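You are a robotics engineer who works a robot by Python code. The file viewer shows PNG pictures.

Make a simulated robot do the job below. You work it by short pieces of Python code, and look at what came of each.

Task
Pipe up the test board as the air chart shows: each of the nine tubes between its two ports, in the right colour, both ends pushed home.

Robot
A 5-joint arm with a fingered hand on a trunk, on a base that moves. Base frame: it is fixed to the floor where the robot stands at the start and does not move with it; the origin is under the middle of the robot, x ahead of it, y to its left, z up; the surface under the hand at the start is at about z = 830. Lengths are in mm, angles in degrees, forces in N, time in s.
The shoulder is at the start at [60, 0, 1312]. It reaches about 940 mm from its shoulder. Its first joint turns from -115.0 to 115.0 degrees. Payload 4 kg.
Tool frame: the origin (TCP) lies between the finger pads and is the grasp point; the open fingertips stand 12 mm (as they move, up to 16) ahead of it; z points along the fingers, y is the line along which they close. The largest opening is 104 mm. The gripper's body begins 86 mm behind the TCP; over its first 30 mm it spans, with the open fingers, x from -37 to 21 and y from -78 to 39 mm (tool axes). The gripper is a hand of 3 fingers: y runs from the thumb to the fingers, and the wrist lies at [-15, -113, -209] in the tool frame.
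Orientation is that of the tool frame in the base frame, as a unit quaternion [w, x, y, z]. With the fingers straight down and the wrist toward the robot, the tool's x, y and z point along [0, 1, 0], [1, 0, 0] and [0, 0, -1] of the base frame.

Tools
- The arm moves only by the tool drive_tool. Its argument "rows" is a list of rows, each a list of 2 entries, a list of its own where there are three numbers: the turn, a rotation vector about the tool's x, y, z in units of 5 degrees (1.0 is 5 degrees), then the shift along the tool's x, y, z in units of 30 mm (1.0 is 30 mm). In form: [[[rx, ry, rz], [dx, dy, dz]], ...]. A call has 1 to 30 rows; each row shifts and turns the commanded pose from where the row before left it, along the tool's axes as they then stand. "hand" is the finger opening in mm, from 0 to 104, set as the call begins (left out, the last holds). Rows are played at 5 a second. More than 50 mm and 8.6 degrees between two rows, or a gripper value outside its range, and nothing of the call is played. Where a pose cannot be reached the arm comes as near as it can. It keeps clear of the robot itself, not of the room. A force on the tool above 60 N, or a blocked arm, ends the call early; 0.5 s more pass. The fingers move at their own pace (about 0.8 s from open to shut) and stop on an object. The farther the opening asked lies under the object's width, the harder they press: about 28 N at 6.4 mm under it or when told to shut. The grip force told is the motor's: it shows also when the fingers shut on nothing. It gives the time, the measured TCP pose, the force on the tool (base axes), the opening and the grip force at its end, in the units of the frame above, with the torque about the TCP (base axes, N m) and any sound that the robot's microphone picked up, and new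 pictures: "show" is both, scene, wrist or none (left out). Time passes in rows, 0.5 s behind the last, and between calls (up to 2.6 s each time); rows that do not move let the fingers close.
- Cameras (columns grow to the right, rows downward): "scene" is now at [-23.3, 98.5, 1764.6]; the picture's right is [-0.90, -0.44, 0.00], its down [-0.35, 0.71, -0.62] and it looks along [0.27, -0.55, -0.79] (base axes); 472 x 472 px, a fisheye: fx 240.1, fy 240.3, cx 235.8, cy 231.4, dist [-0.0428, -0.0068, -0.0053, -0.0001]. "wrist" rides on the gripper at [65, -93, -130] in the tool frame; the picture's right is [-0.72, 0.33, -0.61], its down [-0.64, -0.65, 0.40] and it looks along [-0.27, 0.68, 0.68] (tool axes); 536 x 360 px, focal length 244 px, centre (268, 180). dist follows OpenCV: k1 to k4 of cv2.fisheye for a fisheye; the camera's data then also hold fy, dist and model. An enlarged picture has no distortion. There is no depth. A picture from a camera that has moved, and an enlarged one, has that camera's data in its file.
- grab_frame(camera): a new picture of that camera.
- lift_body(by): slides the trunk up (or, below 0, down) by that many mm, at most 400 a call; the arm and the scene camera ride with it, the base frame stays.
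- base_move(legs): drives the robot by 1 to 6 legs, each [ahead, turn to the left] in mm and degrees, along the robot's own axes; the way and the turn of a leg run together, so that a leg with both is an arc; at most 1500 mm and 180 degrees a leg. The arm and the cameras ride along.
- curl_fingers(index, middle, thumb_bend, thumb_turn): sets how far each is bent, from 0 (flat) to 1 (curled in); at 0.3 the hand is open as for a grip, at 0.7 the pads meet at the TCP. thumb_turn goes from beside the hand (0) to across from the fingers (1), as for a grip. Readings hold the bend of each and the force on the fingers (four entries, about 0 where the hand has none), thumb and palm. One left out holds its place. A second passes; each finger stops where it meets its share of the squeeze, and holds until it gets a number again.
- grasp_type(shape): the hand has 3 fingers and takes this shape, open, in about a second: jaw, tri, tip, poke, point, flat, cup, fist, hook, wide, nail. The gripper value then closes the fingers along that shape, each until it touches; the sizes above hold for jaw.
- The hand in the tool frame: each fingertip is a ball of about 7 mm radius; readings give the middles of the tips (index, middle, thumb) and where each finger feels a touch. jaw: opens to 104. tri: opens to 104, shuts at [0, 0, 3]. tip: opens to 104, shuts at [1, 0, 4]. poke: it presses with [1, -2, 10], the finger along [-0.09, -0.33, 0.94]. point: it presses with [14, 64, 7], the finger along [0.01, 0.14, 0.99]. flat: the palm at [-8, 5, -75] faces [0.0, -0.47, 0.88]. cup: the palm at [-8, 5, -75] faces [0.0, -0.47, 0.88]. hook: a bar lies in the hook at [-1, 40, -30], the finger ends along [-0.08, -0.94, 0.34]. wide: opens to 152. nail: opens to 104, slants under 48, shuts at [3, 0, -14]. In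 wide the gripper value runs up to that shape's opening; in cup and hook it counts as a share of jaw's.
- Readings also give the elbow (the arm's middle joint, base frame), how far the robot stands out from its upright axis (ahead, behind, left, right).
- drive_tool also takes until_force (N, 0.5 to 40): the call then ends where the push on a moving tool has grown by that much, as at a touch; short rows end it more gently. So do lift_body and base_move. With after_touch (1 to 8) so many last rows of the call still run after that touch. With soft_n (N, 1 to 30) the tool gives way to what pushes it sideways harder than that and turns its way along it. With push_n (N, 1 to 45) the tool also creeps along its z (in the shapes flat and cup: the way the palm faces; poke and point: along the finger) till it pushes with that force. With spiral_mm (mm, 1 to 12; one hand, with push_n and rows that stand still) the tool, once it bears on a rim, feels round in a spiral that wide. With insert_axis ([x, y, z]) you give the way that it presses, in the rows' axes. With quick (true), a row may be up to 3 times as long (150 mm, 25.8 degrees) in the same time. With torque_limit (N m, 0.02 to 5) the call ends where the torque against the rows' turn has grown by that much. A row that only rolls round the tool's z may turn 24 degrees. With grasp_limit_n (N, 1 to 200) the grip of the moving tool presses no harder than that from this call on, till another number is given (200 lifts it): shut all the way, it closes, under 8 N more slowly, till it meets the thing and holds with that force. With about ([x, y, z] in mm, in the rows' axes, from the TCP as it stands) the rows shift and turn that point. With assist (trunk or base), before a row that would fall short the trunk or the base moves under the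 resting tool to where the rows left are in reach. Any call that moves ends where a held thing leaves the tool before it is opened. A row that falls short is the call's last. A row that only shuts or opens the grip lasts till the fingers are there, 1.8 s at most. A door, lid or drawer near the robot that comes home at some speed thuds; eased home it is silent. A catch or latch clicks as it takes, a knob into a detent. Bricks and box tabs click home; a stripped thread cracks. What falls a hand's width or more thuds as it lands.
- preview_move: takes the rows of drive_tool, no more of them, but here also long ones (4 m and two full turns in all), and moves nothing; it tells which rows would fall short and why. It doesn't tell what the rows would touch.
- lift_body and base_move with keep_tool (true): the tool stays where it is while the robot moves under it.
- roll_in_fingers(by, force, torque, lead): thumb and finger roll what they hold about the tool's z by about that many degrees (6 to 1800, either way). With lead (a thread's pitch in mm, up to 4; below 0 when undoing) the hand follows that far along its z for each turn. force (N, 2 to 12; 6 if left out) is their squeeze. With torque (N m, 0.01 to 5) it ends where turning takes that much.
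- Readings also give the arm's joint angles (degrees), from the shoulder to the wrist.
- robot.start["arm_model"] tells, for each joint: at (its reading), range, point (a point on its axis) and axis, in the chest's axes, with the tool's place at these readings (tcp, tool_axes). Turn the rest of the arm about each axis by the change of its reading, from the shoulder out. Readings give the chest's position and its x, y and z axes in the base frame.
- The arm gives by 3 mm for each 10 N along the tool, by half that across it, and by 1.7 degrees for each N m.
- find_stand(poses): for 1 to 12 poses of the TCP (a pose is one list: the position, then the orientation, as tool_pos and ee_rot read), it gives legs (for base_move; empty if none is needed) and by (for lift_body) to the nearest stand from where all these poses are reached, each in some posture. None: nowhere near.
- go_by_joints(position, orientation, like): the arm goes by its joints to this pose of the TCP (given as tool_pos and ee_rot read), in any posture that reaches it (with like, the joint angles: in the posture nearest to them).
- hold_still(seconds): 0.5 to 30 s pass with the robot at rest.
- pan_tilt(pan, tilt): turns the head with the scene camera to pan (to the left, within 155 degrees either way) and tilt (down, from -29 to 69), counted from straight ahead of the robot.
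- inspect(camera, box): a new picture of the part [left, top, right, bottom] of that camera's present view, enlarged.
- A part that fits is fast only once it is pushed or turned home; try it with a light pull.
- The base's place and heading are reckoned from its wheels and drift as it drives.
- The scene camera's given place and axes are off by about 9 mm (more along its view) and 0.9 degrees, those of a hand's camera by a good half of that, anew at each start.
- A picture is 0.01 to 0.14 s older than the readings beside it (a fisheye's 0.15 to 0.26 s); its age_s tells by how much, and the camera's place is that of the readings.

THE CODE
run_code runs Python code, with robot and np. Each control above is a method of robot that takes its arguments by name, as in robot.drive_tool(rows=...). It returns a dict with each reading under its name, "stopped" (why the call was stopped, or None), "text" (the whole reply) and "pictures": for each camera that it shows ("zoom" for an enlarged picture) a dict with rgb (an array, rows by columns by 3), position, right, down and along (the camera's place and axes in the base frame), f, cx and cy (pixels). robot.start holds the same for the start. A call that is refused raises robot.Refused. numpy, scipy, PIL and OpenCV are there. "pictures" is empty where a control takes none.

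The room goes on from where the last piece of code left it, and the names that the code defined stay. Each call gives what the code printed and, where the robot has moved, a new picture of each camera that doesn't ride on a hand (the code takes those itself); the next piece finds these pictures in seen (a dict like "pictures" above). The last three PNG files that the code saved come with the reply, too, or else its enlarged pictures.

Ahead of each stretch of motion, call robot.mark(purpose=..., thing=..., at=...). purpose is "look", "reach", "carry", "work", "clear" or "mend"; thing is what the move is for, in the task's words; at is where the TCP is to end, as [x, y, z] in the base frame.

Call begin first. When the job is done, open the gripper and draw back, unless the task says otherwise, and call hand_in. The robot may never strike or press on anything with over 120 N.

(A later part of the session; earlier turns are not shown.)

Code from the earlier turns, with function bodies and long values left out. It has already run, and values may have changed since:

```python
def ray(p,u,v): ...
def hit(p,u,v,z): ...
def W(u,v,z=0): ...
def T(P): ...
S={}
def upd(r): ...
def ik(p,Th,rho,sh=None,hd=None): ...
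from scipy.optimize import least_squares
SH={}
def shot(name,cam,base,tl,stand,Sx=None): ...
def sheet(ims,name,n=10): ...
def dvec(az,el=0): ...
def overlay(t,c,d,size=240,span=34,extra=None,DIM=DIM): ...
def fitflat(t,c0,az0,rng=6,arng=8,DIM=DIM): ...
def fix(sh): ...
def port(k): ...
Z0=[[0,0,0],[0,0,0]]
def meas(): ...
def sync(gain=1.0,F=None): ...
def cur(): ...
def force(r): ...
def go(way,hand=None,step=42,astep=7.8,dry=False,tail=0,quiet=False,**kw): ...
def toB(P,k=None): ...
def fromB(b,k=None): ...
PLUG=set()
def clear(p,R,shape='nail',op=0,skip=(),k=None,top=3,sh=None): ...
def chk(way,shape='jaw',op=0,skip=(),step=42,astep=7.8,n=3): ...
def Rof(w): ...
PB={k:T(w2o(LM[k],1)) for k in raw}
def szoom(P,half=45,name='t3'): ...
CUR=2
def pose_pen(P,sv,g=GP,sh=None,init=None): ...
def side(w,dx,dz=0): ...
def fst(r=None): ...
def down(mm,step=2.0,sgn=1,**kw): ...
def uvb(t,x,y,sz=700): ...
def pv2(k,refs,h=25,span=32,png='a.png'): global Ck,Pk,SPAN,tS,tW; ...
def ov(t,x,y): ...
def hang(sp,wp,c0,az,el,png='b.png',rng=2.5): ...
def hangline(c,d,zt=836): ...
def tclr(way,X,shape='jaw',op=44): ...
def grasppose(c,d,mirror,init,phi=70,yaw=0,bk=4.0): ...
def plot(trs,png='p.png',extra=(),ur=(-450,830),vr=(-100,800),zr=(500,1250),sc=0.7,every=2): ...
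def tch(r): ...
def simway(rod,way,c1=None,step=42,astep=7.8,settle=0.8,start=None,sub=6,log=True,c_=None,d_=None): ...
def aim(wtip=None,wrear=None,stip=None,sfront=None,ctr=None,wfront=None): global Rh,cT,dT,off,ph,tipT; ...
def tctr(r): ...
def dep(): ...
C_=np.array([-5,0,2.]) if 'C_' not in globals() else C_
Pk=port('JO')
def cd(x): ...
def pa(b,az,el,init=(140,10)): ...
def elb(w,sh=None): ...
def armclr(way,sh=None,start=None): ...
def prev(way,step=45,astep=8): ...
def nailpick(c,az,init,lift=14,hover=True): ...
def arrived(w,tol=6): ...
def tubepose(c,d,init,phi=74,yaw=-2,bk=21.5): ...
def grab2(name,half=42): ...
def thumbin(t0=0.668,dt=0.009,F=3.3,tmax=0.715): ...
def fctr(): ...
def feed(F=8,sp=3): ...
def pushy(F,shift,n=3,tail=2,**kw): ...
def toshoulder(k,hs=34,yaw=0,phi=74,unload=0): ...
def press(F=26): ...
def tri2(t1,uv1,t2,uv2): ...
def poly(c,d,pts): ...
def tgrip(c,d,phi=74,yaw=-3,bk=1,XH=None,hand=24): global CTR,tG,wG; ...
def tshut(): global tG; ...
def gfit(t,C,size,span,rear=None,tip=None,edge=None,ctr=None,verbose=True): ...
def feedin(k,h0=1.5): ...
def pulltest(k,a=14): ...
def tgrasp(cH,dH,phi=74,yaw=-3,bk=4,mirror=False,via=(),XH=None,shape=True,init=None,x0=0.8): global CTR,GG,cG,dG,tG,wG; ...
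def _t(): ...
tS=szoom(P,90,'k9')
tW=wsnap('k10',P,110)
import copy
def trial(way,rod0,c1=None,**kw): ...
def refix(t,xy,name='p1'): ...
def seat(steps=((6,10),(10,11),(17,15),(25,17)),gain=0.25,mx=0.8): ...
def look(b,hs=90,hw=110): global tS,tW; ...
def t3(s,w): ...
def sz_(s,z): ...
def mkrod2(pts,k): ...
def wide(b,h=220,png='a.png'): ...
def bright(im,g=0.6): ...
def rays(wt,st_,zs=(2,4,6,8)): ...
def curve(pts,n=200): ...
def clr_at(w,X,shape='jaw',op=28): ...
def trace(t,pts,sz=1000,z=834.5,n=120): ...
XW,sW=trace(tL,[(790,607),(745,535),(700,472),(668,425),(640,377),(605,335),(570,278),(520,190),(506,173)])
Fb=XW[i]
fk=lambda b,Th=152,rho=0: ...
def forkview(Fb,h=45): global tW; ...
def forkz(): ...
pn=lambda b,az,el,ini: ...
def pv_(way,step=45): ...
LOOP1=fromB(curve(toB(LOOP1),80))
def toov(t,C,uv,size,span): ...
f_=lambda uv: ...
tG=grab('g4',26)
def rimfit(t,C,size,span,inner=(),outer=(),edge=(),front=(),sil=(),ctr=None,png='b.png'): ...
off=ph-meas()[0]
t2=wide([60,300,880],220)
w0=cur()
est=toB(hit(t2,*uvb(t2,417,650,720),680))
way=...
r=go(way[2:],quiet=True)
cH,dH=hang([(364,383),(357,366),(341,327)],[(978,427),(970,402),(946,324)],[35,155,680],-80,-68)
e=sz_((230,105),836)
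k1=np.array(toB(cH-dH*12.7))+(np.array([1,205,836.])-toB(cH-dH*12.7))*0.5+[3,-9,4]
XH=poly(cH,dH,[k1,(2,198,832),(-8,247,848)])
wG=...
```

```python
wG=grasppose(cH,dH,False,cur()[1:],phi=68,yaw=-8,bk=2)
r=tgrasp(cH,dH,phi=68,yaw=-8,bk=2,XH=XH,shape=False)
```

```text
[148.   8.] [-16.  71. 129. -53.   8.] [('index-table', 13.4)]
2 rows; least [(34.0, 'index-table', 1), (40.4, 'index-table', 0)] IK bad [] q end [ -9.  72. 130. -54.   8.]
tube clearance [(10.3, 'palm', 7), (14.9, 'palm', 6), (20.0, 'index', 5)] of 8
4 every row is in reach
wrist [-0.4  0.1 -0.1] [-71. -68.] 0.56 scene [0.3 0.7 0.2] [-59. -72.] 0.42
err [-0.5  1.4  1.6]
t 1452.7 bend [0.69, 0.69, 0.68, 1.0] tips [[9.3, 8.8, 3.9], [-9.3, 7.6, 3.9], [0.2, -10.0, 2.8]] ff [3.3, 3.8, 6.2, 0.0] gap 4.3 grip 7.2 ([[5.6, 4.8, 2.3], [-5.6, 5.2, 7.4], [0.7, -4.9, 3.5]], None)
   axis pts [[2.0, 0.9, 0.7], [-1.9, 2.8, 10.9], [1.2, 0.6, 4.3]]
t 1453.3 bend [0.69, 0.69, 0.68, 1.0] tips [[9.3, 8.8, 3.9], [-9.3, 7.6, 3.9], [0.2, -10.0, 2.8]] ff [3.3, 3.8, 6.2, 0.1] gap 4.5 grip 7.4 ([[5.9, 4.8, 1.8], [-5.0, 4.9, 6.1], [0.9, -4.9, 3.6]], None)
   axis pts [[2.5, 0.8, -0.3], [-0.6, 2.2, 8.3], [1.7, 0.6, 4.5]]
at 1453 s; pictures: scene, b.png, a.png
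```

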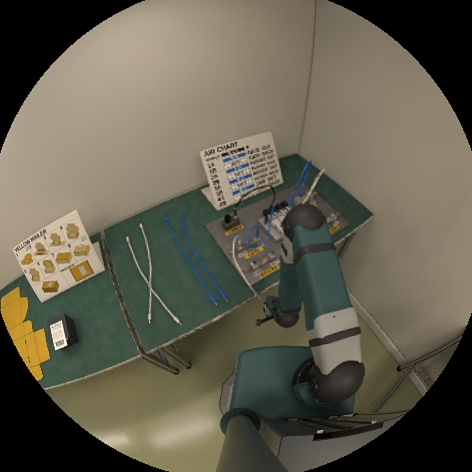

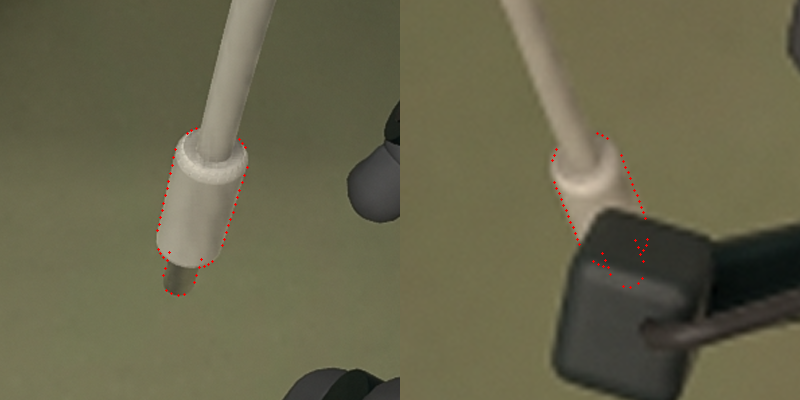

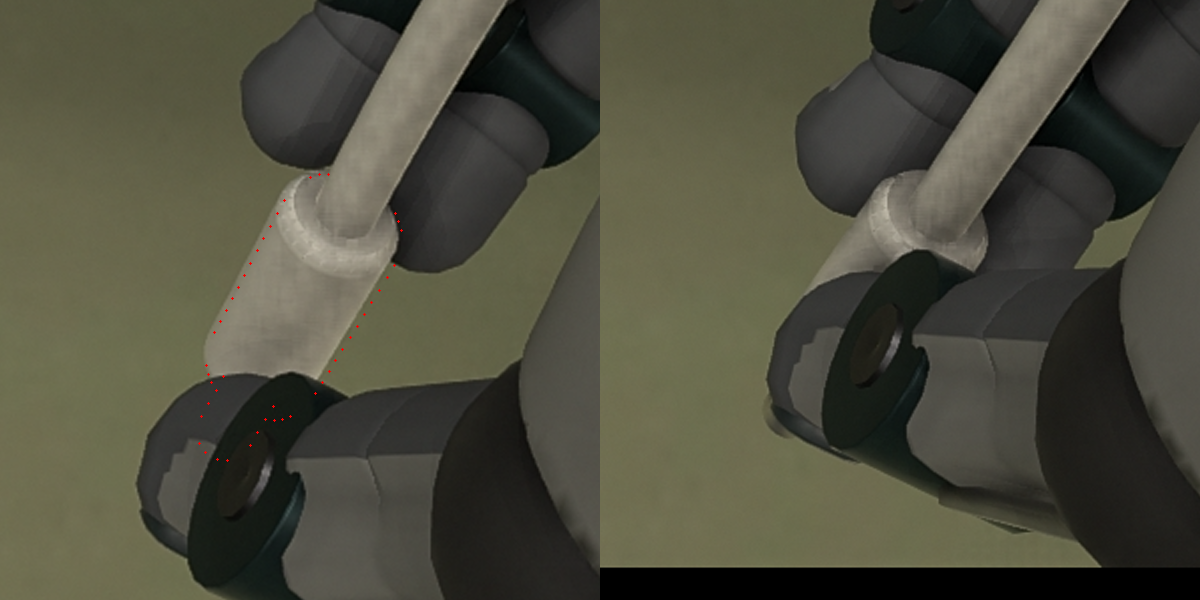

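```python
CTR=(fctr()+tctr(r))/2; print(CTR.round(1)); dT=meas()[1].T@dG
cT,dT=gfit(tG,C_,600,30,rear=(331,222),tip=(187,412)); tipT=cT+26*dT
wP=pose_pen(port('1B')+[0,0,16],dT,tipT,init=(140,10)); print(toB(wP[0]).round(),np.round(wP[1:]),ik(*wP).round(),clear(wP[0],Rof(wP),'jaw',0))
rod0,c1=mkrod2([(2,198,832),(-8,247,850),(15,350,940)],'GB')
wayA=[(fromB([62,112,755]),156,8),(fromB([100,125,880]),158,5),(fromB([150,230,1060]),148,0),(fromB([205,340,1190]),140,0),(fromB([250,425,1170]),138,8),(fromB([268,405,1060]),138,14),(wP[0]+[0,0,35],wP[1],wP[2]),wP]
chk(wayA,'jaw',0); print([round(np.linalg.norm(toB(w[0])-PB['GB']-[0,0,26])) for w in wayA]); print(pv_(wayA,36))
rod=copy.deepcopy(rod0); tr=simway(rod,wayA,c1=c1,log=3,step=36); plot(tr,'p.png',ur=(-100,600),vr=(0,700),zr=(600,1350),sc=1)
```

```text
[0.4 1.6 3.7]
c [-0.9  1.   9.2] d [-0.29 -0.12  0.95] tip [-8.4 -2.1 33.9] cost 0.6
[260. 392. 952.] [134.  24.] [ -5.  48.  97. -11.  24.] [('thumb-1B', 40.4), ('middle-2B', 41.4), ('index-1At', 52.0)]
24 rows; least [(27.5, 'palm-table', 0), (40.4, 'thumb-1B', 23), (45.9, 'palm-table', 1)] IK bad [] q end [ -5.  48.  97. -11.  24.]
[336, 290, 252, 324, 324, 260, 219, 210]
(27, 'every row is in reach')
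3 [ 68. 113. 774.] [157.   8.] end [ 54. 409. 899.] [ 56. -89.] pull(x,y) [ 8. -3.] []
6 [ 99. 124. 876.] [158.   5.] end [ 54. 409. 899.] [174. -90.] pull(x,y) [-1.  1.] [[24.0, 20.0, -74.0]]
9 [125. 165. 970.] [154.   2.] end [ 54. 409. 899.] [-130.  -89.] pull(x,y) [2. 8.] [[19.0, 21.0, -53.0], [21.0, 24.0, -58.0]]
12 [ 148.  226. 1054.] [148.   0.] end [ 54. 409. 899.] [-76. -89.] pull(x,y) [4. 6.] []
15 [ 175.  280. 1142.] [144.   0.] end [ 54. 409. 899.] [-62. -89.] pull(x,y) [14.  7.] []
18 [ 215.  359. 1189.] [139.   1.] end [ 54. 409. 899.] [-49. -90.] pull(x,y) [24.  0.] []
21 [ 256.  421. 1143.] [138.  10.] end [ 54. 409. 899.] [-70. -89.] pull(x,y) [22. -5.] []
24 [ 267.  401. 1039.] [137.  17.] end [ 54. 409. 899.] [-59. -89.] pull(x,y) [13. -0.] []
27 [260. 392. 952.] [134.  24.] end [ 54. 409. 899.] [-47. -89.] pull(x,y) [5. 3.] []
30 [260. 392. 952.] [134.  24.] end [ 54. 409. 899.] [-23. -90.] pull(x,y) [2. 1.] []
31 [260. 392. 952.] [134.  24.] end [ 54. 409. 899.] [-17. -90.] pull(x,y) [1. 1.] []
at 1453 s; pictures: scene, p.png
```

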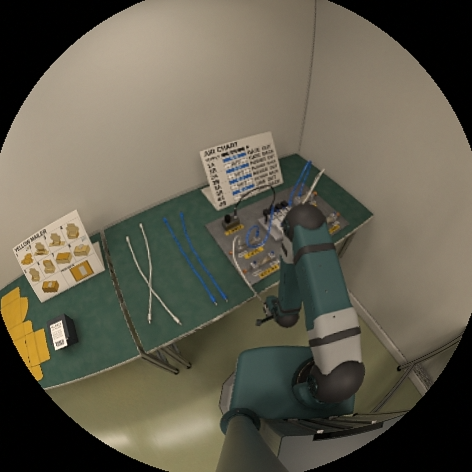

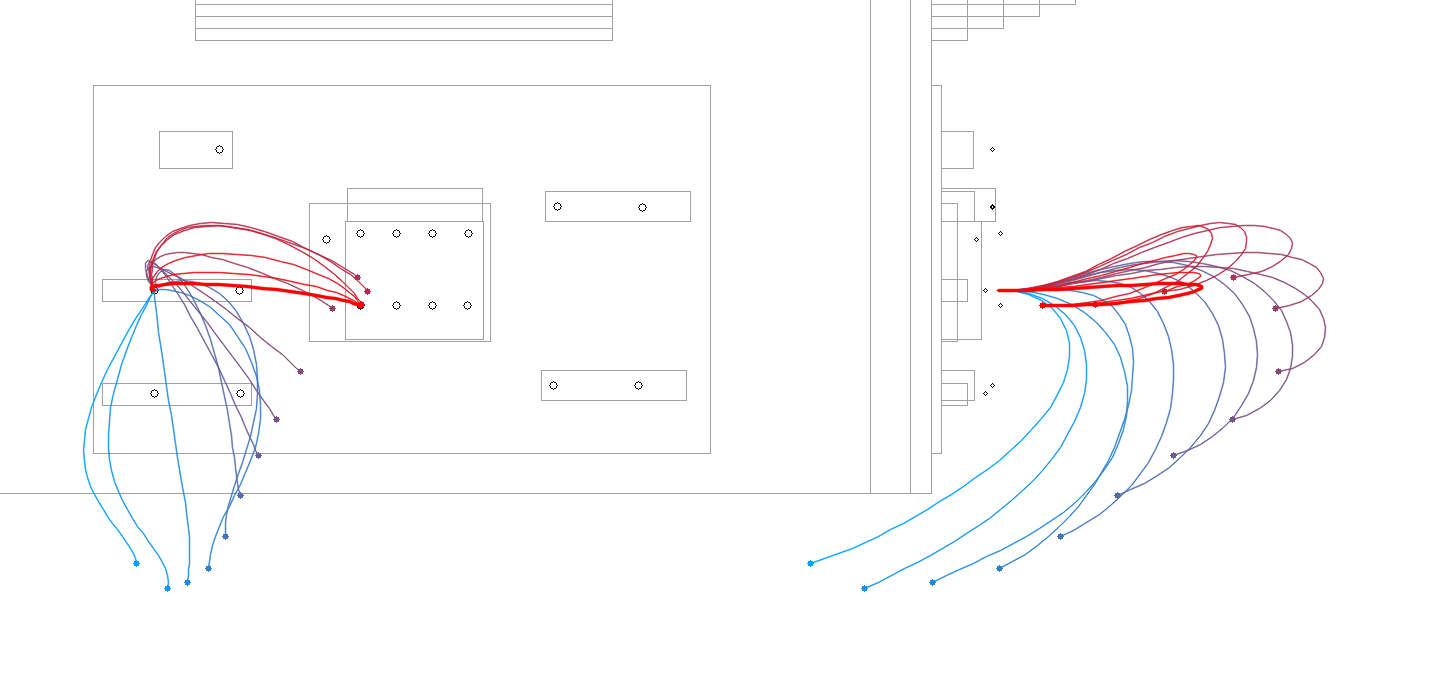

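```python
wP=pose_pen(port('1B')+[0,0,16],np.array([-0.22,-0.07,0.97]),cT+26*np.array([-0.22,-0.07,0.97]),init=(140,10))
wayA=[(fromB([62,112,755]),156,8),(fromB([100,125,880]),158,5),(fromB([150,230,1050]),148,0),(fromB([205,340,1160]),140,0),(fromB([250,420,1150]),138,8),(fromB([268,405,1050]),138,14),(wP[0]+[0,0,35],wP[1],wP[2]),wP]
robot.mark(purpose='carry',thing='white tube, second end to 1B',at=[float(x) for x in wP[0]])
r=go(wayA,step=34,quiet=True); print(r['stopped'],arrived(wayA[-1]),T(force(r)).round(1)); tch(r)
t2=wide([170,380,960],220,'b.png')
pv2('1B',['1B','2B','2A'],h=22,span=36)
```

```text
None True [-0.4 -1.1  0.2]
t 1459.1 bend [0.68, 0.69, 0.68, 1.0] tips [[9.3, 8.8, 3.9], [-7.7, 8.3, 3.2], [0.2, -10.0, 2.8]] ff [4.1, 4.3, 6.8, 0.0] gap 4.4 grip 7.4 ([[6.1, 4.2, 2.6], [-4.3, 5.5, 7.0], [1.2, -4.8, 4.2]], None)
   axis pts [[3.0, -0.3, 1.3], [-1.0, 2.8, 10.7], [2.2, 0.5, 5.6]]
p1 [[-2.4, 0.8], [-2.8, 0.6]]
p2 [[-1.8, 0.8], [-1.6, 1.0], [-1.8, 0.9]]
at 1460 s; pictures: scene, b.png, a.png
```

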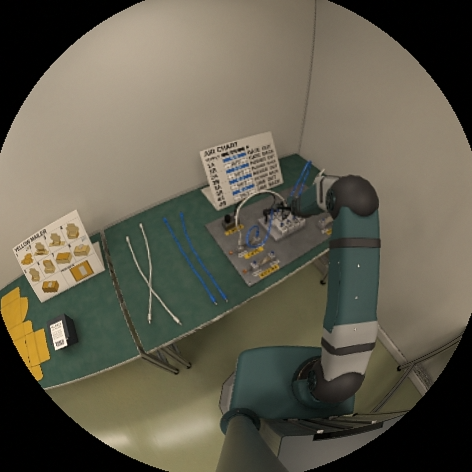

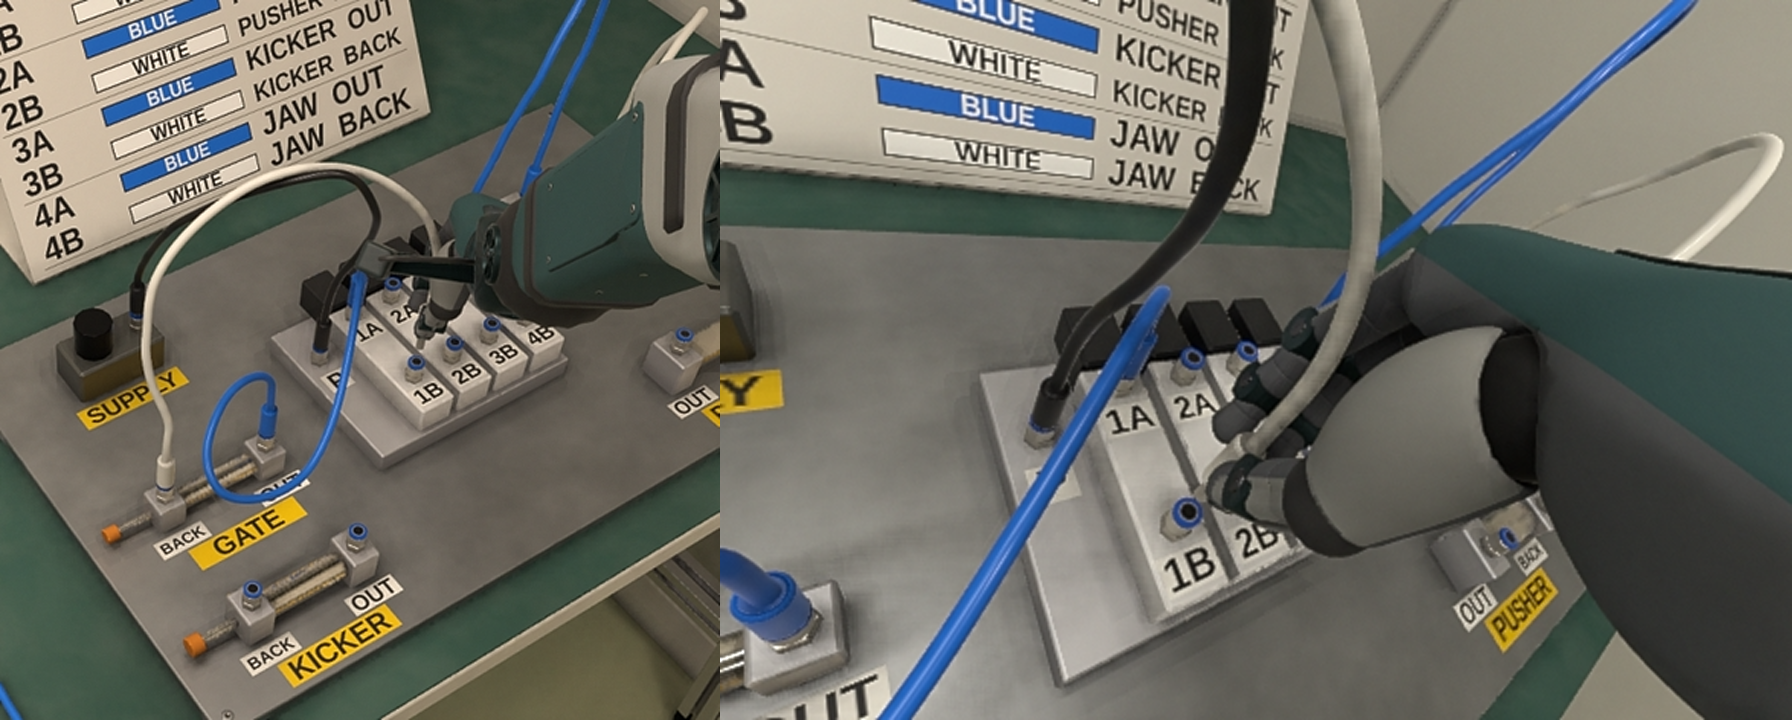

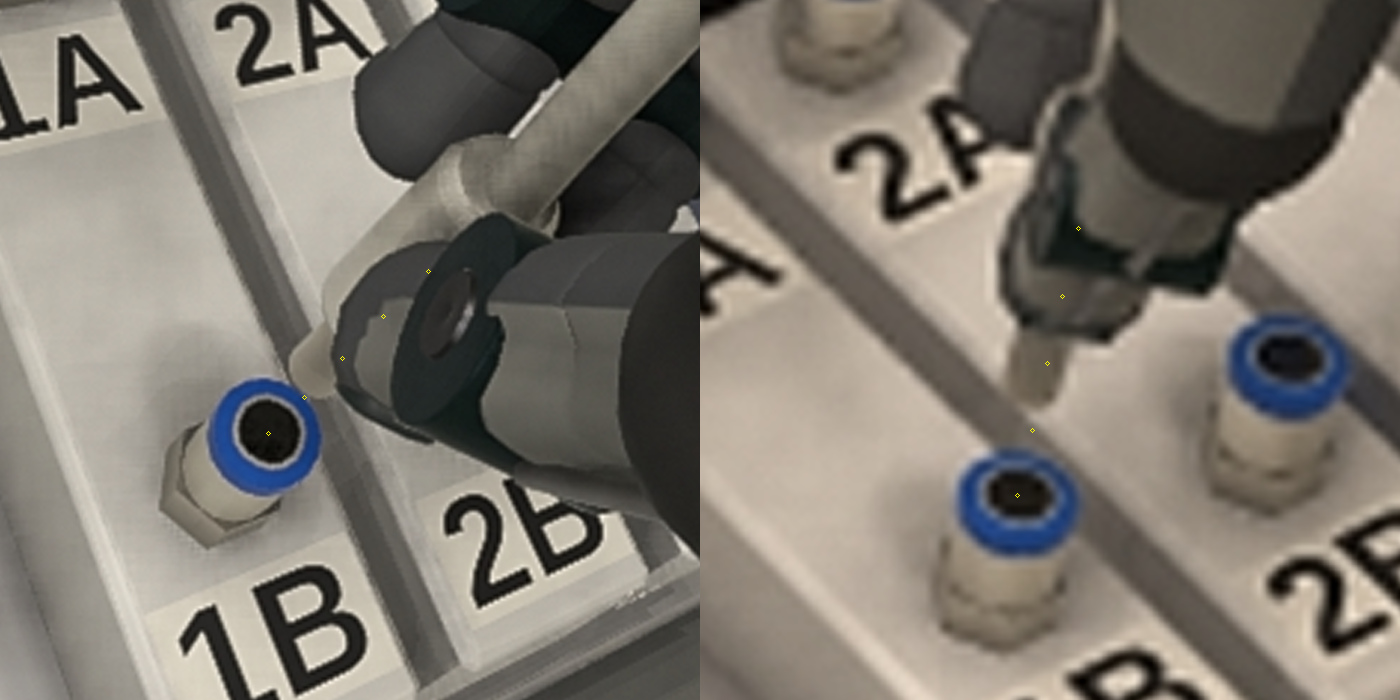

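```python
CTR=(fctr()+tctr(r))/2; print(CTR.round(1)); rays((315,372),(1032,388),(12,14,16,18))
aim(wtip=(315,372),wrear=(502,188),stip=(1032,388))
w=pose_pen(Pk-off+[0,0,3],dT,tipT,init=cur()[1:]); print(np.round(w[1:]),T(w[0]-S['p']).round(1),clear(w[0],Rof(w),'jaw',0))
r=go([w],step=8,astep=5,quiet=True); print(T(force(r)).round(1),dep())
pv2('1B',['1B','2B','2A'],h=8,span=24)
```

```text
[0.8 1.4 4. ]
[ 1.3  1.5 12. ] [ 0.1  1.1 14. ] [-1.1  0.6 16. ] [-2.3  0.2 18. ] 
[ 2.4  3.1 12. ] [ 0.9  1.9 14. ] [-0.5  0.7 16. ] [-2.  -0.4 18. ] 
cT [0.6 0.9 9.2] dT [-0.18 -0.11  0.98] tip-port [-0.5  0.8 15.5] lean [-0.06  0.01 -1.  ] off [ 2.6 -1.3  0.5] cost 1.6
[136.  15.] [ -1.8  -0.1 -12. ] [('thumb-1B', 27.4), ('middle-2B', 30.0), ('thumb-valves', 45.5)]
[-0.4 -0.4  0.6] [-0.2 -0.2  3.6]
p1 []
p2 [[-1.7, 0.9]]
at 1461 s; pictures: scene, b.png, a.png
```

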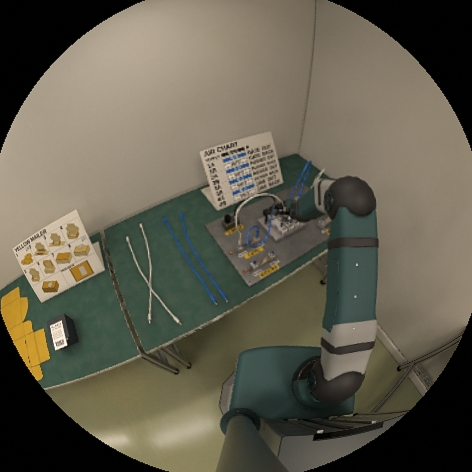

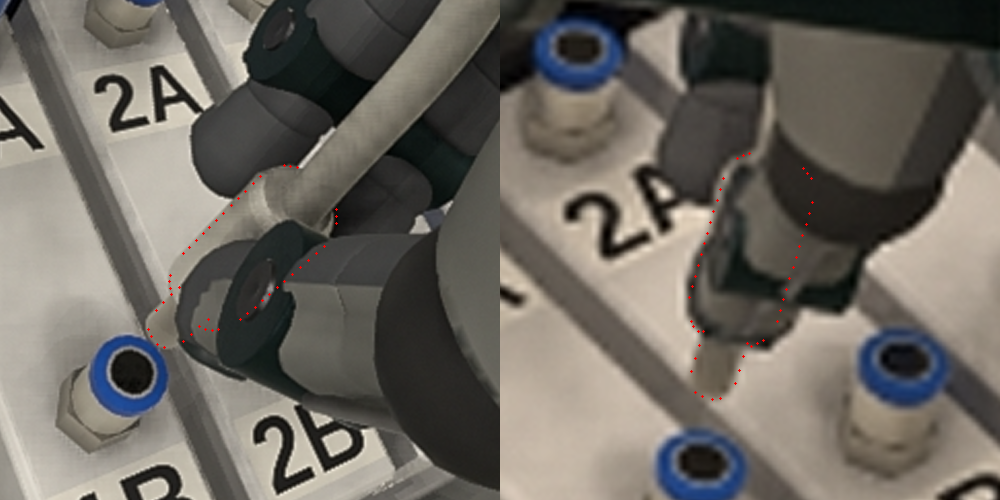

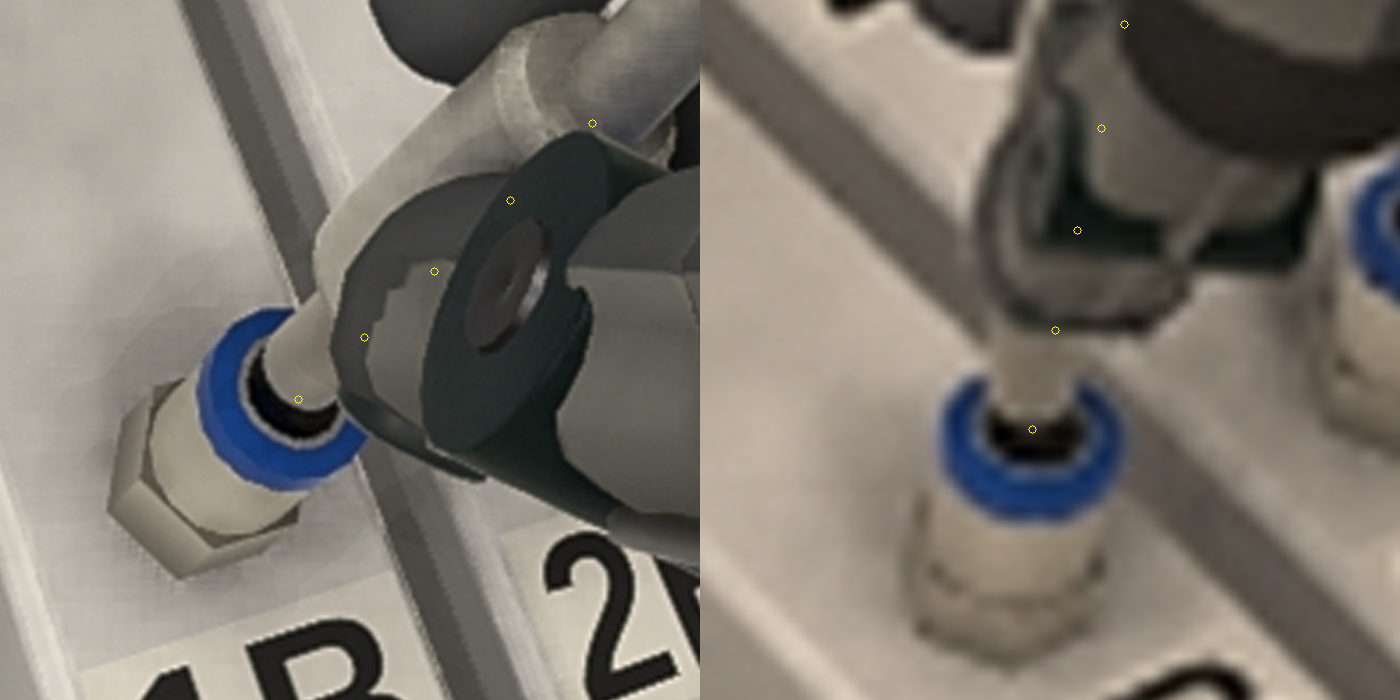

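```python
refix(tW,(296,390)); 
def tipfix(wt,st_,z0):
    A=[]
    for t_,xy in ((tW,wt),(tS,st_)):
        if xy is None: continue
        d=ray(t_,*ov(t_,*xy)); o=t_['position']; A.append((o+d*(Pk[2]-o[2])/d[2]-Pk,d/d[2]))
    f=lambda x:np.r_[np.concatenate([(a+b*x[2]-x)[:2]/0.4 for a,b in A]),(x[2]-z0)/1.2]
    q=least_squares(f,[0,0,z0]); print('tip',T(q.x).round(1),'cost %.1f'%q.cost); return q.x
def feed2(k,e,depth=9):
    robot.mark(purpose='work',thing='tube into '+k,at=[float(x) for x in S['p']-[0,0,e[2]+13]])
    p0,th,rh=cur(); r=go([(p0-np.r_[e[:2],max(0,e[2]-2.5)],th,rh)],step=3,quiet=True)
    r=down(depth,2,until_force=2.5); print(dep(),T(force(r)).round(1),r['stopped']); fst(r); return r
rays((308,367),(1032,388),(2,3,4,5)); e=tipfix((308,367),(1032,388),dep()[2])
r=feed2('1B',e); pv2('1B',['2B','2A'],h=8,span=24)
```

```text
refix [0.2 0.6 0. ]
[0.5 1.4 2. ] [-0.2  1.1  3. ] [-0.9  0.8  4. ] [-1.5  0.6  5. ] 
[1.1 1.6 2. ] [0.3 1.  3. ] [-0.4  0.5  4. ] [-1.1 -0.1  5. ] 
tip [-0.3  0.9  3.5] cost 0.5
[ 0.2 -1.1 -3.8] [-0.  -0.7  0.9] stopped in row 5: the force on the tool changed by as much as was asked; the commanded pose now lies on the row's line, as far along as the tool got
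t 1463.7 bend [0.68, 0.7, 0.69, 1.0] tips [[9.8, 9.0, 4.7], [-9.0, 5.3, 3.7], [0.2, -10.0, 2.8]] ff [5.8, 4.1, 6.1, 0.0] gap 2.6 grip 6.8 ([[6.8, 6.3, 2.6], [-4.9, 4.1, 9.1], [1.9, -4.0, 3.6]], "stopped in row 5: the force on the tool changed by as much as was asked; the commanded pose now lies on the row's line, as far along as the tool got")
p1 []
p2 [[-1.8, 0.9]]
at 1464 s; pictures: scene, a.png
```

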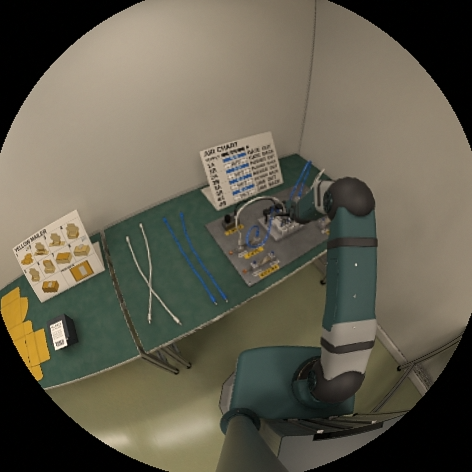

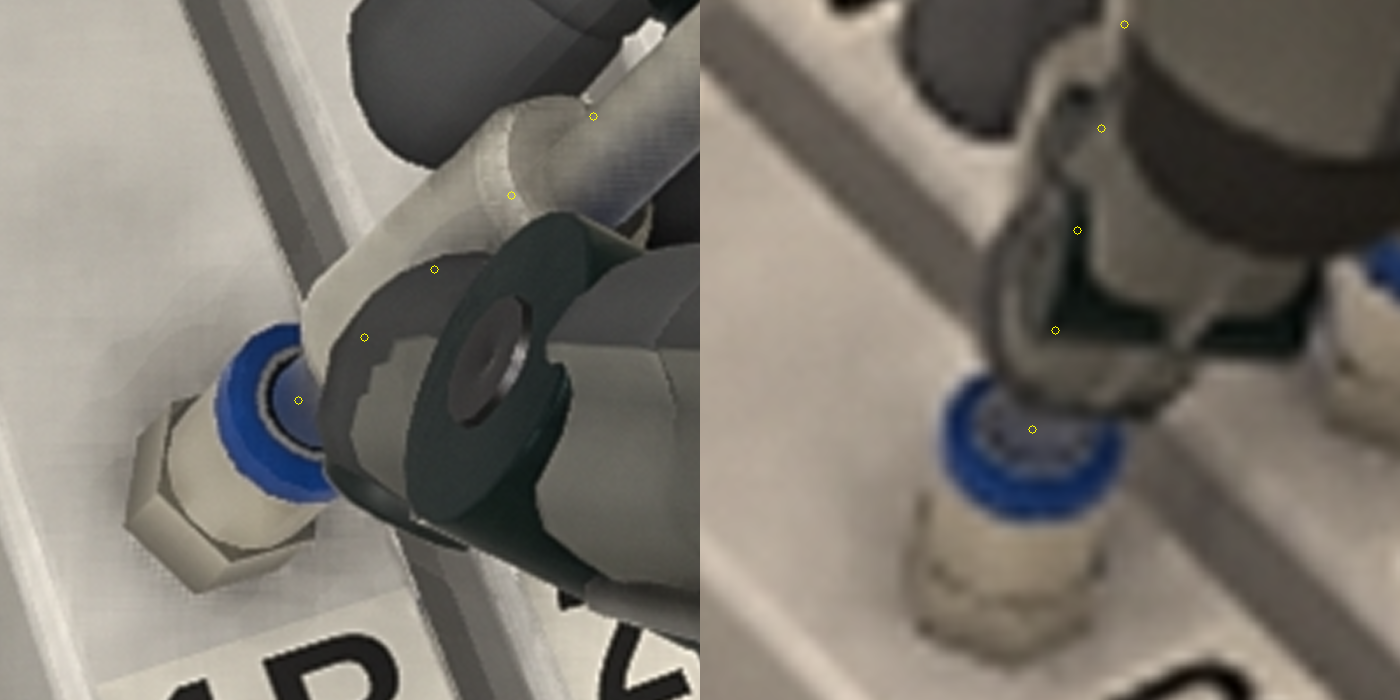

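```python
r=seat(steps=((6,10),(10,12),(17,15),(25,17)))
pv2('1B',['2B','2A'],h=8,span=24)
```

```text
[ 0.5 -1.8 -6.4] [1.8 0.2 5.7] None []
t 1464.8 bend [0.68, 0.7, 0.68, 1.0] tips [[8.6, 9.2, 4.0], [-9.5, 5.9, 3.2], [-0.3, -9.2, 1.8]] ff [9.1, 9.4, 8.5, 0.0] gap 4.4 grip 10.2 ([[6.1, 7.2, 3.2], [-4.1, 4.1, 8.6], [0.8, -3.6, 3.3]], None)
[  1.   -2.2 -10.1] [ 1.8 -1.1  8. ] None []
t 1466.0 bend [0.69, 0.7, 0.68, 1.0] tips [[8.6, 9.2, 4.0], [-9.5, 5.9, 3.2], [-0.3, -9.2, 1.8]] ff [10.1, 9.2, 10.4, 0.1] gap 4.0 grip 11.9 ([[6.3, 5.6, 2.5], [-5.2, 4.5, 8.5], [0.5, -4.4, 2.3]], None)
[  0.7  -1.6 -16.9] [ 0.2 -2.8  9.8] None ['heard: snap']
t 1467.5 bend [0.66, 0.71, 0.69, 1.0] tips [[10.9, 10.1, 5.0], [-8.1, 2.9, 1.7], [1.3, -7.2, 1.4]] ff [12.0, 8.3, 14.6, 0.0] gap 2.2 grip 14.7 ([[8.7, 6.4, 4.8], [-4.0, 2.9, 6.1], [2.0, -2.2, 2.8]], None)
SNAP
p1 []
p2 [[-1.6, 0.8]]
at 1467 s; pictures: scene, a.png
```

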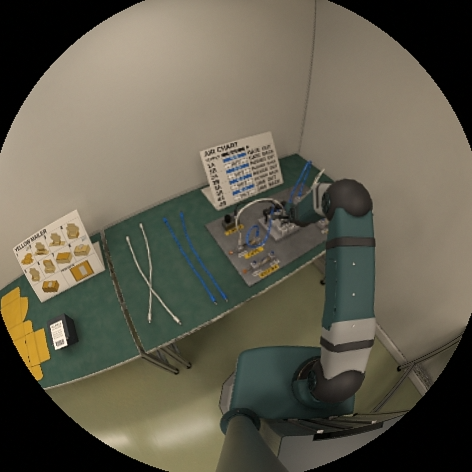

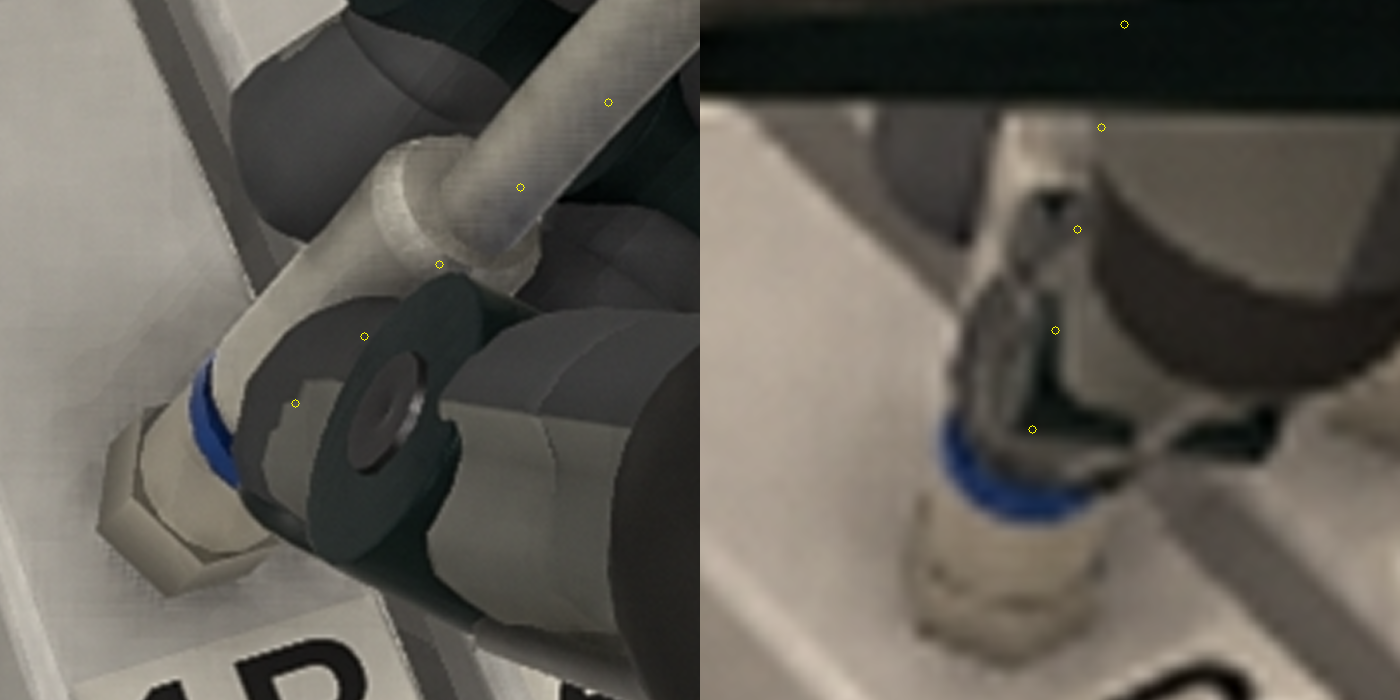

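```python
im=pulltest('1B',10); sheet([im],'b.png',1); t2=wide([170,380,960],220)
```

```text
pull dz 0.2 [-1.6 -0.8 -6. ] None
t 1468.3 bend [0.66, 0.71, 0.69, 1.0] tips [[8.5, 11.3, 5.0], [-8.1, 2.9, 1.7], [0.4, -6.9, 1.7]] ff [11.7, 6.9, 8.4, 0.1] gap 3.0 grip 12.0 ([[5.2, 7.7, 4.0], [-3.8, 4.2, 3.5], [0.9, -1.7, 3.4]], None)
at 1468 s; pictures: scene, b.png, a.png
```

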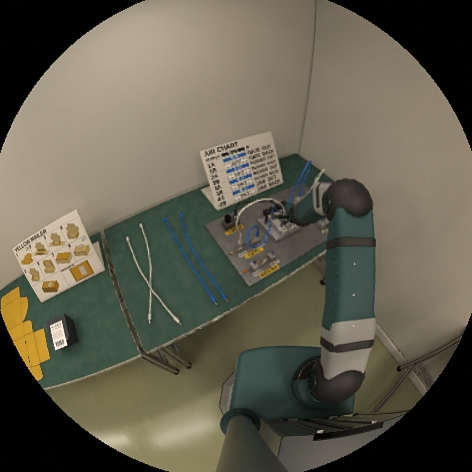

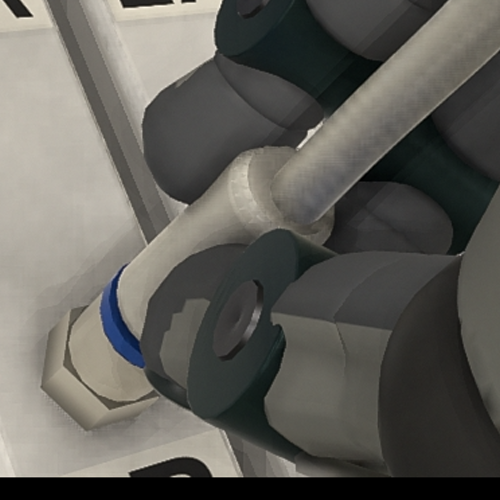

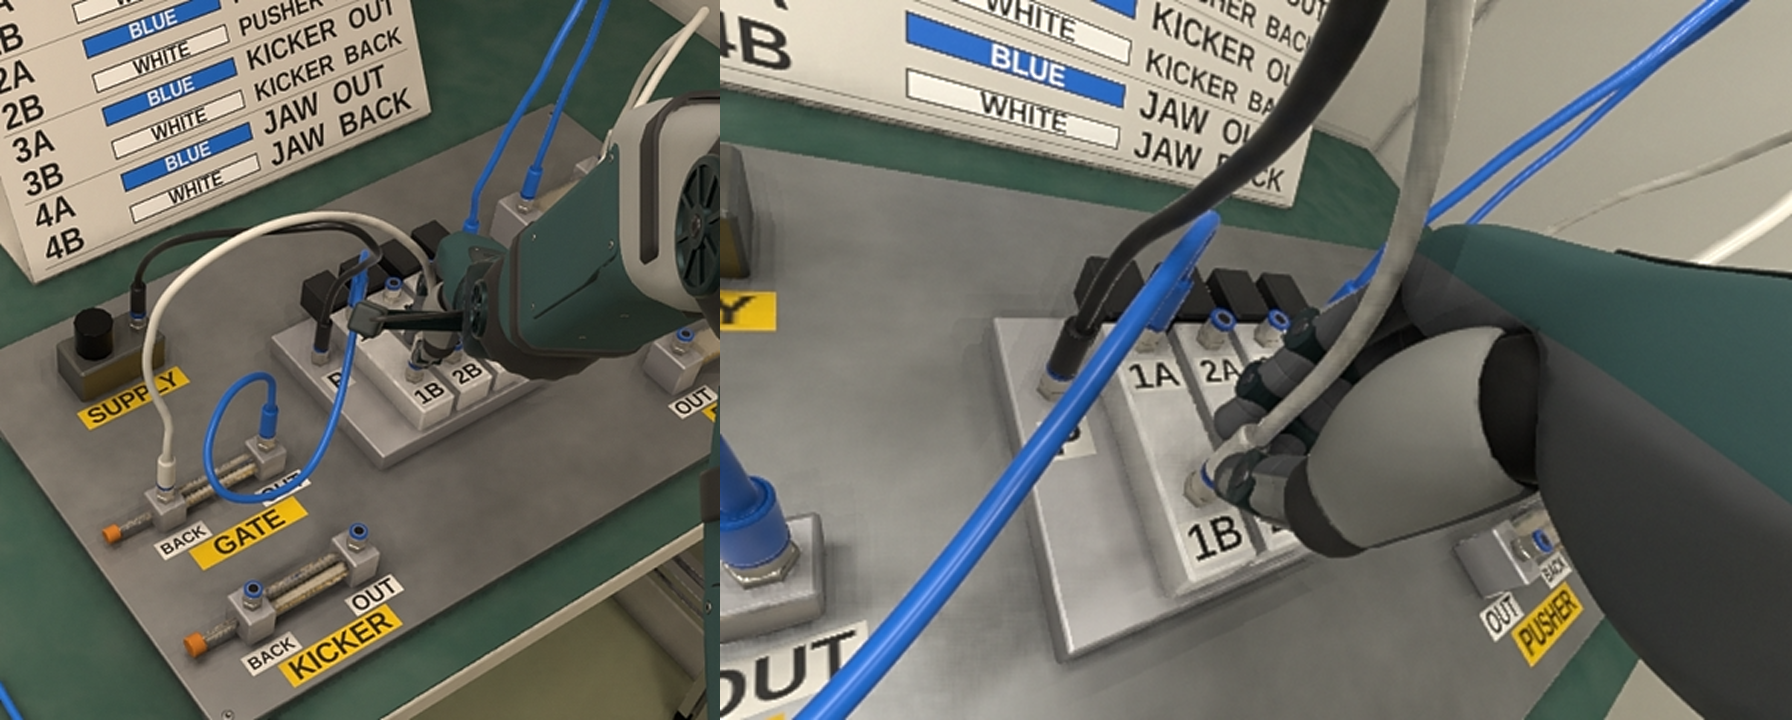

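```python
PLUG.add('1B'); sync(1,force(r)); w0=cur()
c1=fromB([-115,266,837.5]); t_=szoom(c1,45,'k12'); c2,az2,sc=fitflat(t_,c1,-88,rng=6,arng=10); print(toB(c2).round(1),az2,sc)
c3=fromB([-156,276,837.5]); t3_=szoom(c3,45,'k13'); c3,az3,sc=fitflat(t3_,c3,-88,rng=6,arng=10); print(toB(c3).round(1),az3,sc)
sheet([overlay(t_,c2,dvec(az2),400,45),overlay(t3_,c3,dvec(az3),400,45)],'b.png',2)
wa=(w0[0]+[0,0,10],w0[1],w0[2]); wb=side((w0[0]+[0,0,24],w0[1],w0[2]),24)
way=[wa,wb,(fromB([285,335,960]),142,8),(fromB([250,260,985]),148,0)]
chk(way,'jaw',30,skip=('1B',),step=12); assert prev(way)
robot.mark(purpose='clear',thing='tube at 1B',at=[float(x) for x in way[-1][0]])
r=upd(robot.drive_tool(rows=[Z0]*2,hand=30,grasp_limit_n=200)); sync()
r=go(way,step=22,quiet=True); print(r['stopped'],T(force(r)).round(1))
t2=wide([190,420,960],220); w=robot.grab_frame(camera='wrist')['pictures']['wrist']; shot('k14','wrist',w,[],CUR); tWf=fix(SH['k14'])['base']
```

```text
[-111.3  265.   837.5] -92.75189196763348 1.1507198191496038
[-152.3  275.2  837.5] -94.35614838953121 1.1557930513825598
16 rows; least [(13.1, 'middle-2B', 0), (20.4, 'middle-2B', 1), (23.4, 'middle-2B', 2)] IK bad [] q end [  0.  32. 111.   5.   0.]
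6 every row is in reach
None [-0.3 -0.1 -0.5]
at 1473 s; pictures: scene, b.png, a.png
```

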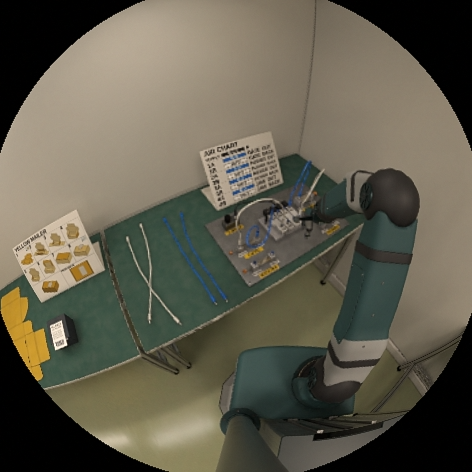

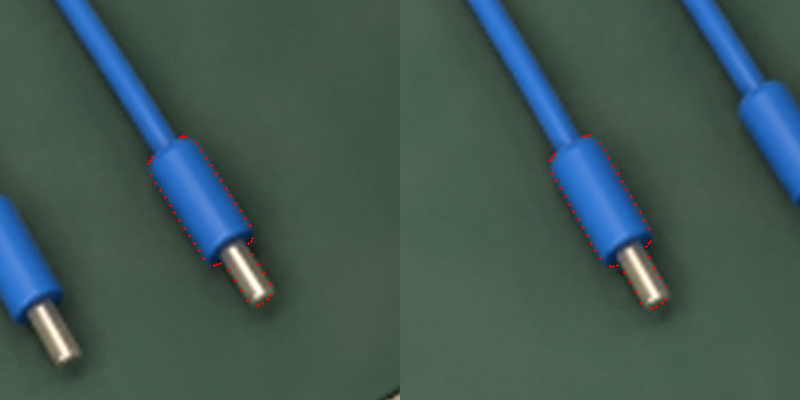

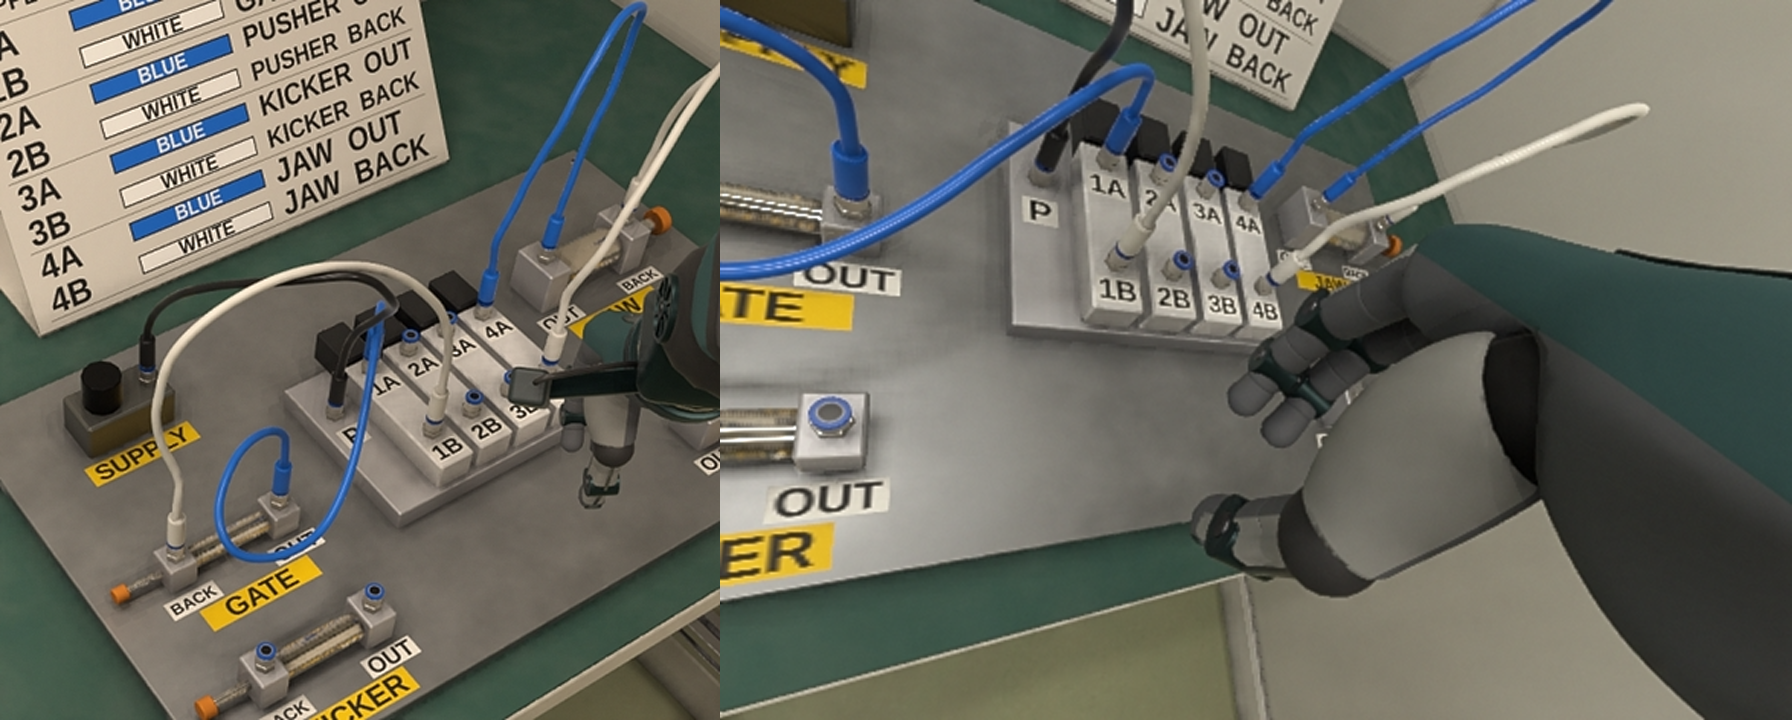

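```python
def forkgo(c,az,via,thing):
    global Fb,XW
    Fb=toB(c-dvec(az)*25); Fb[2]=834.5; XW=np.array([toB(c-dvec(az)*s)*[1,1,0]+[0,0,834.5] for s in range(14,60,2)])
    way=list(via)+[fk([Fb[0]+8,Fb[1]-10,885],156),fk([Fb[0],Fb[1],854],156)]; chk(way,'jaw',104); assert prev(way)
    robot.mark(purpose='reach',thing=thing,at=[float(x) for x in fk([Fb[0],Fb[1],840],156)[0]])
    r=go(way,hand=104,quiet=True); print(r['stopped'],arrived(way[-1])); return forkview(Fb,40)
cB=c2; azB=az2
t_=forkgo(cB,azB,[(fromB([110,215,985]),152,0),(fromB([-40,215,935]),156,0)],'blue tube for 2A - PUSHER OUT')
```

```text
11 rows; least [(14.4, 'index-table', 10), (34.1, 'index-table', 9), (51.0, 'middle-kicker', 7)] IK bad [] q end [-40.  38. 132. -14.   0.]
11 every row is in reach
None True
fork [-111.   290.9  856.4]
at 1477 s; pictures: scene, a.png
```

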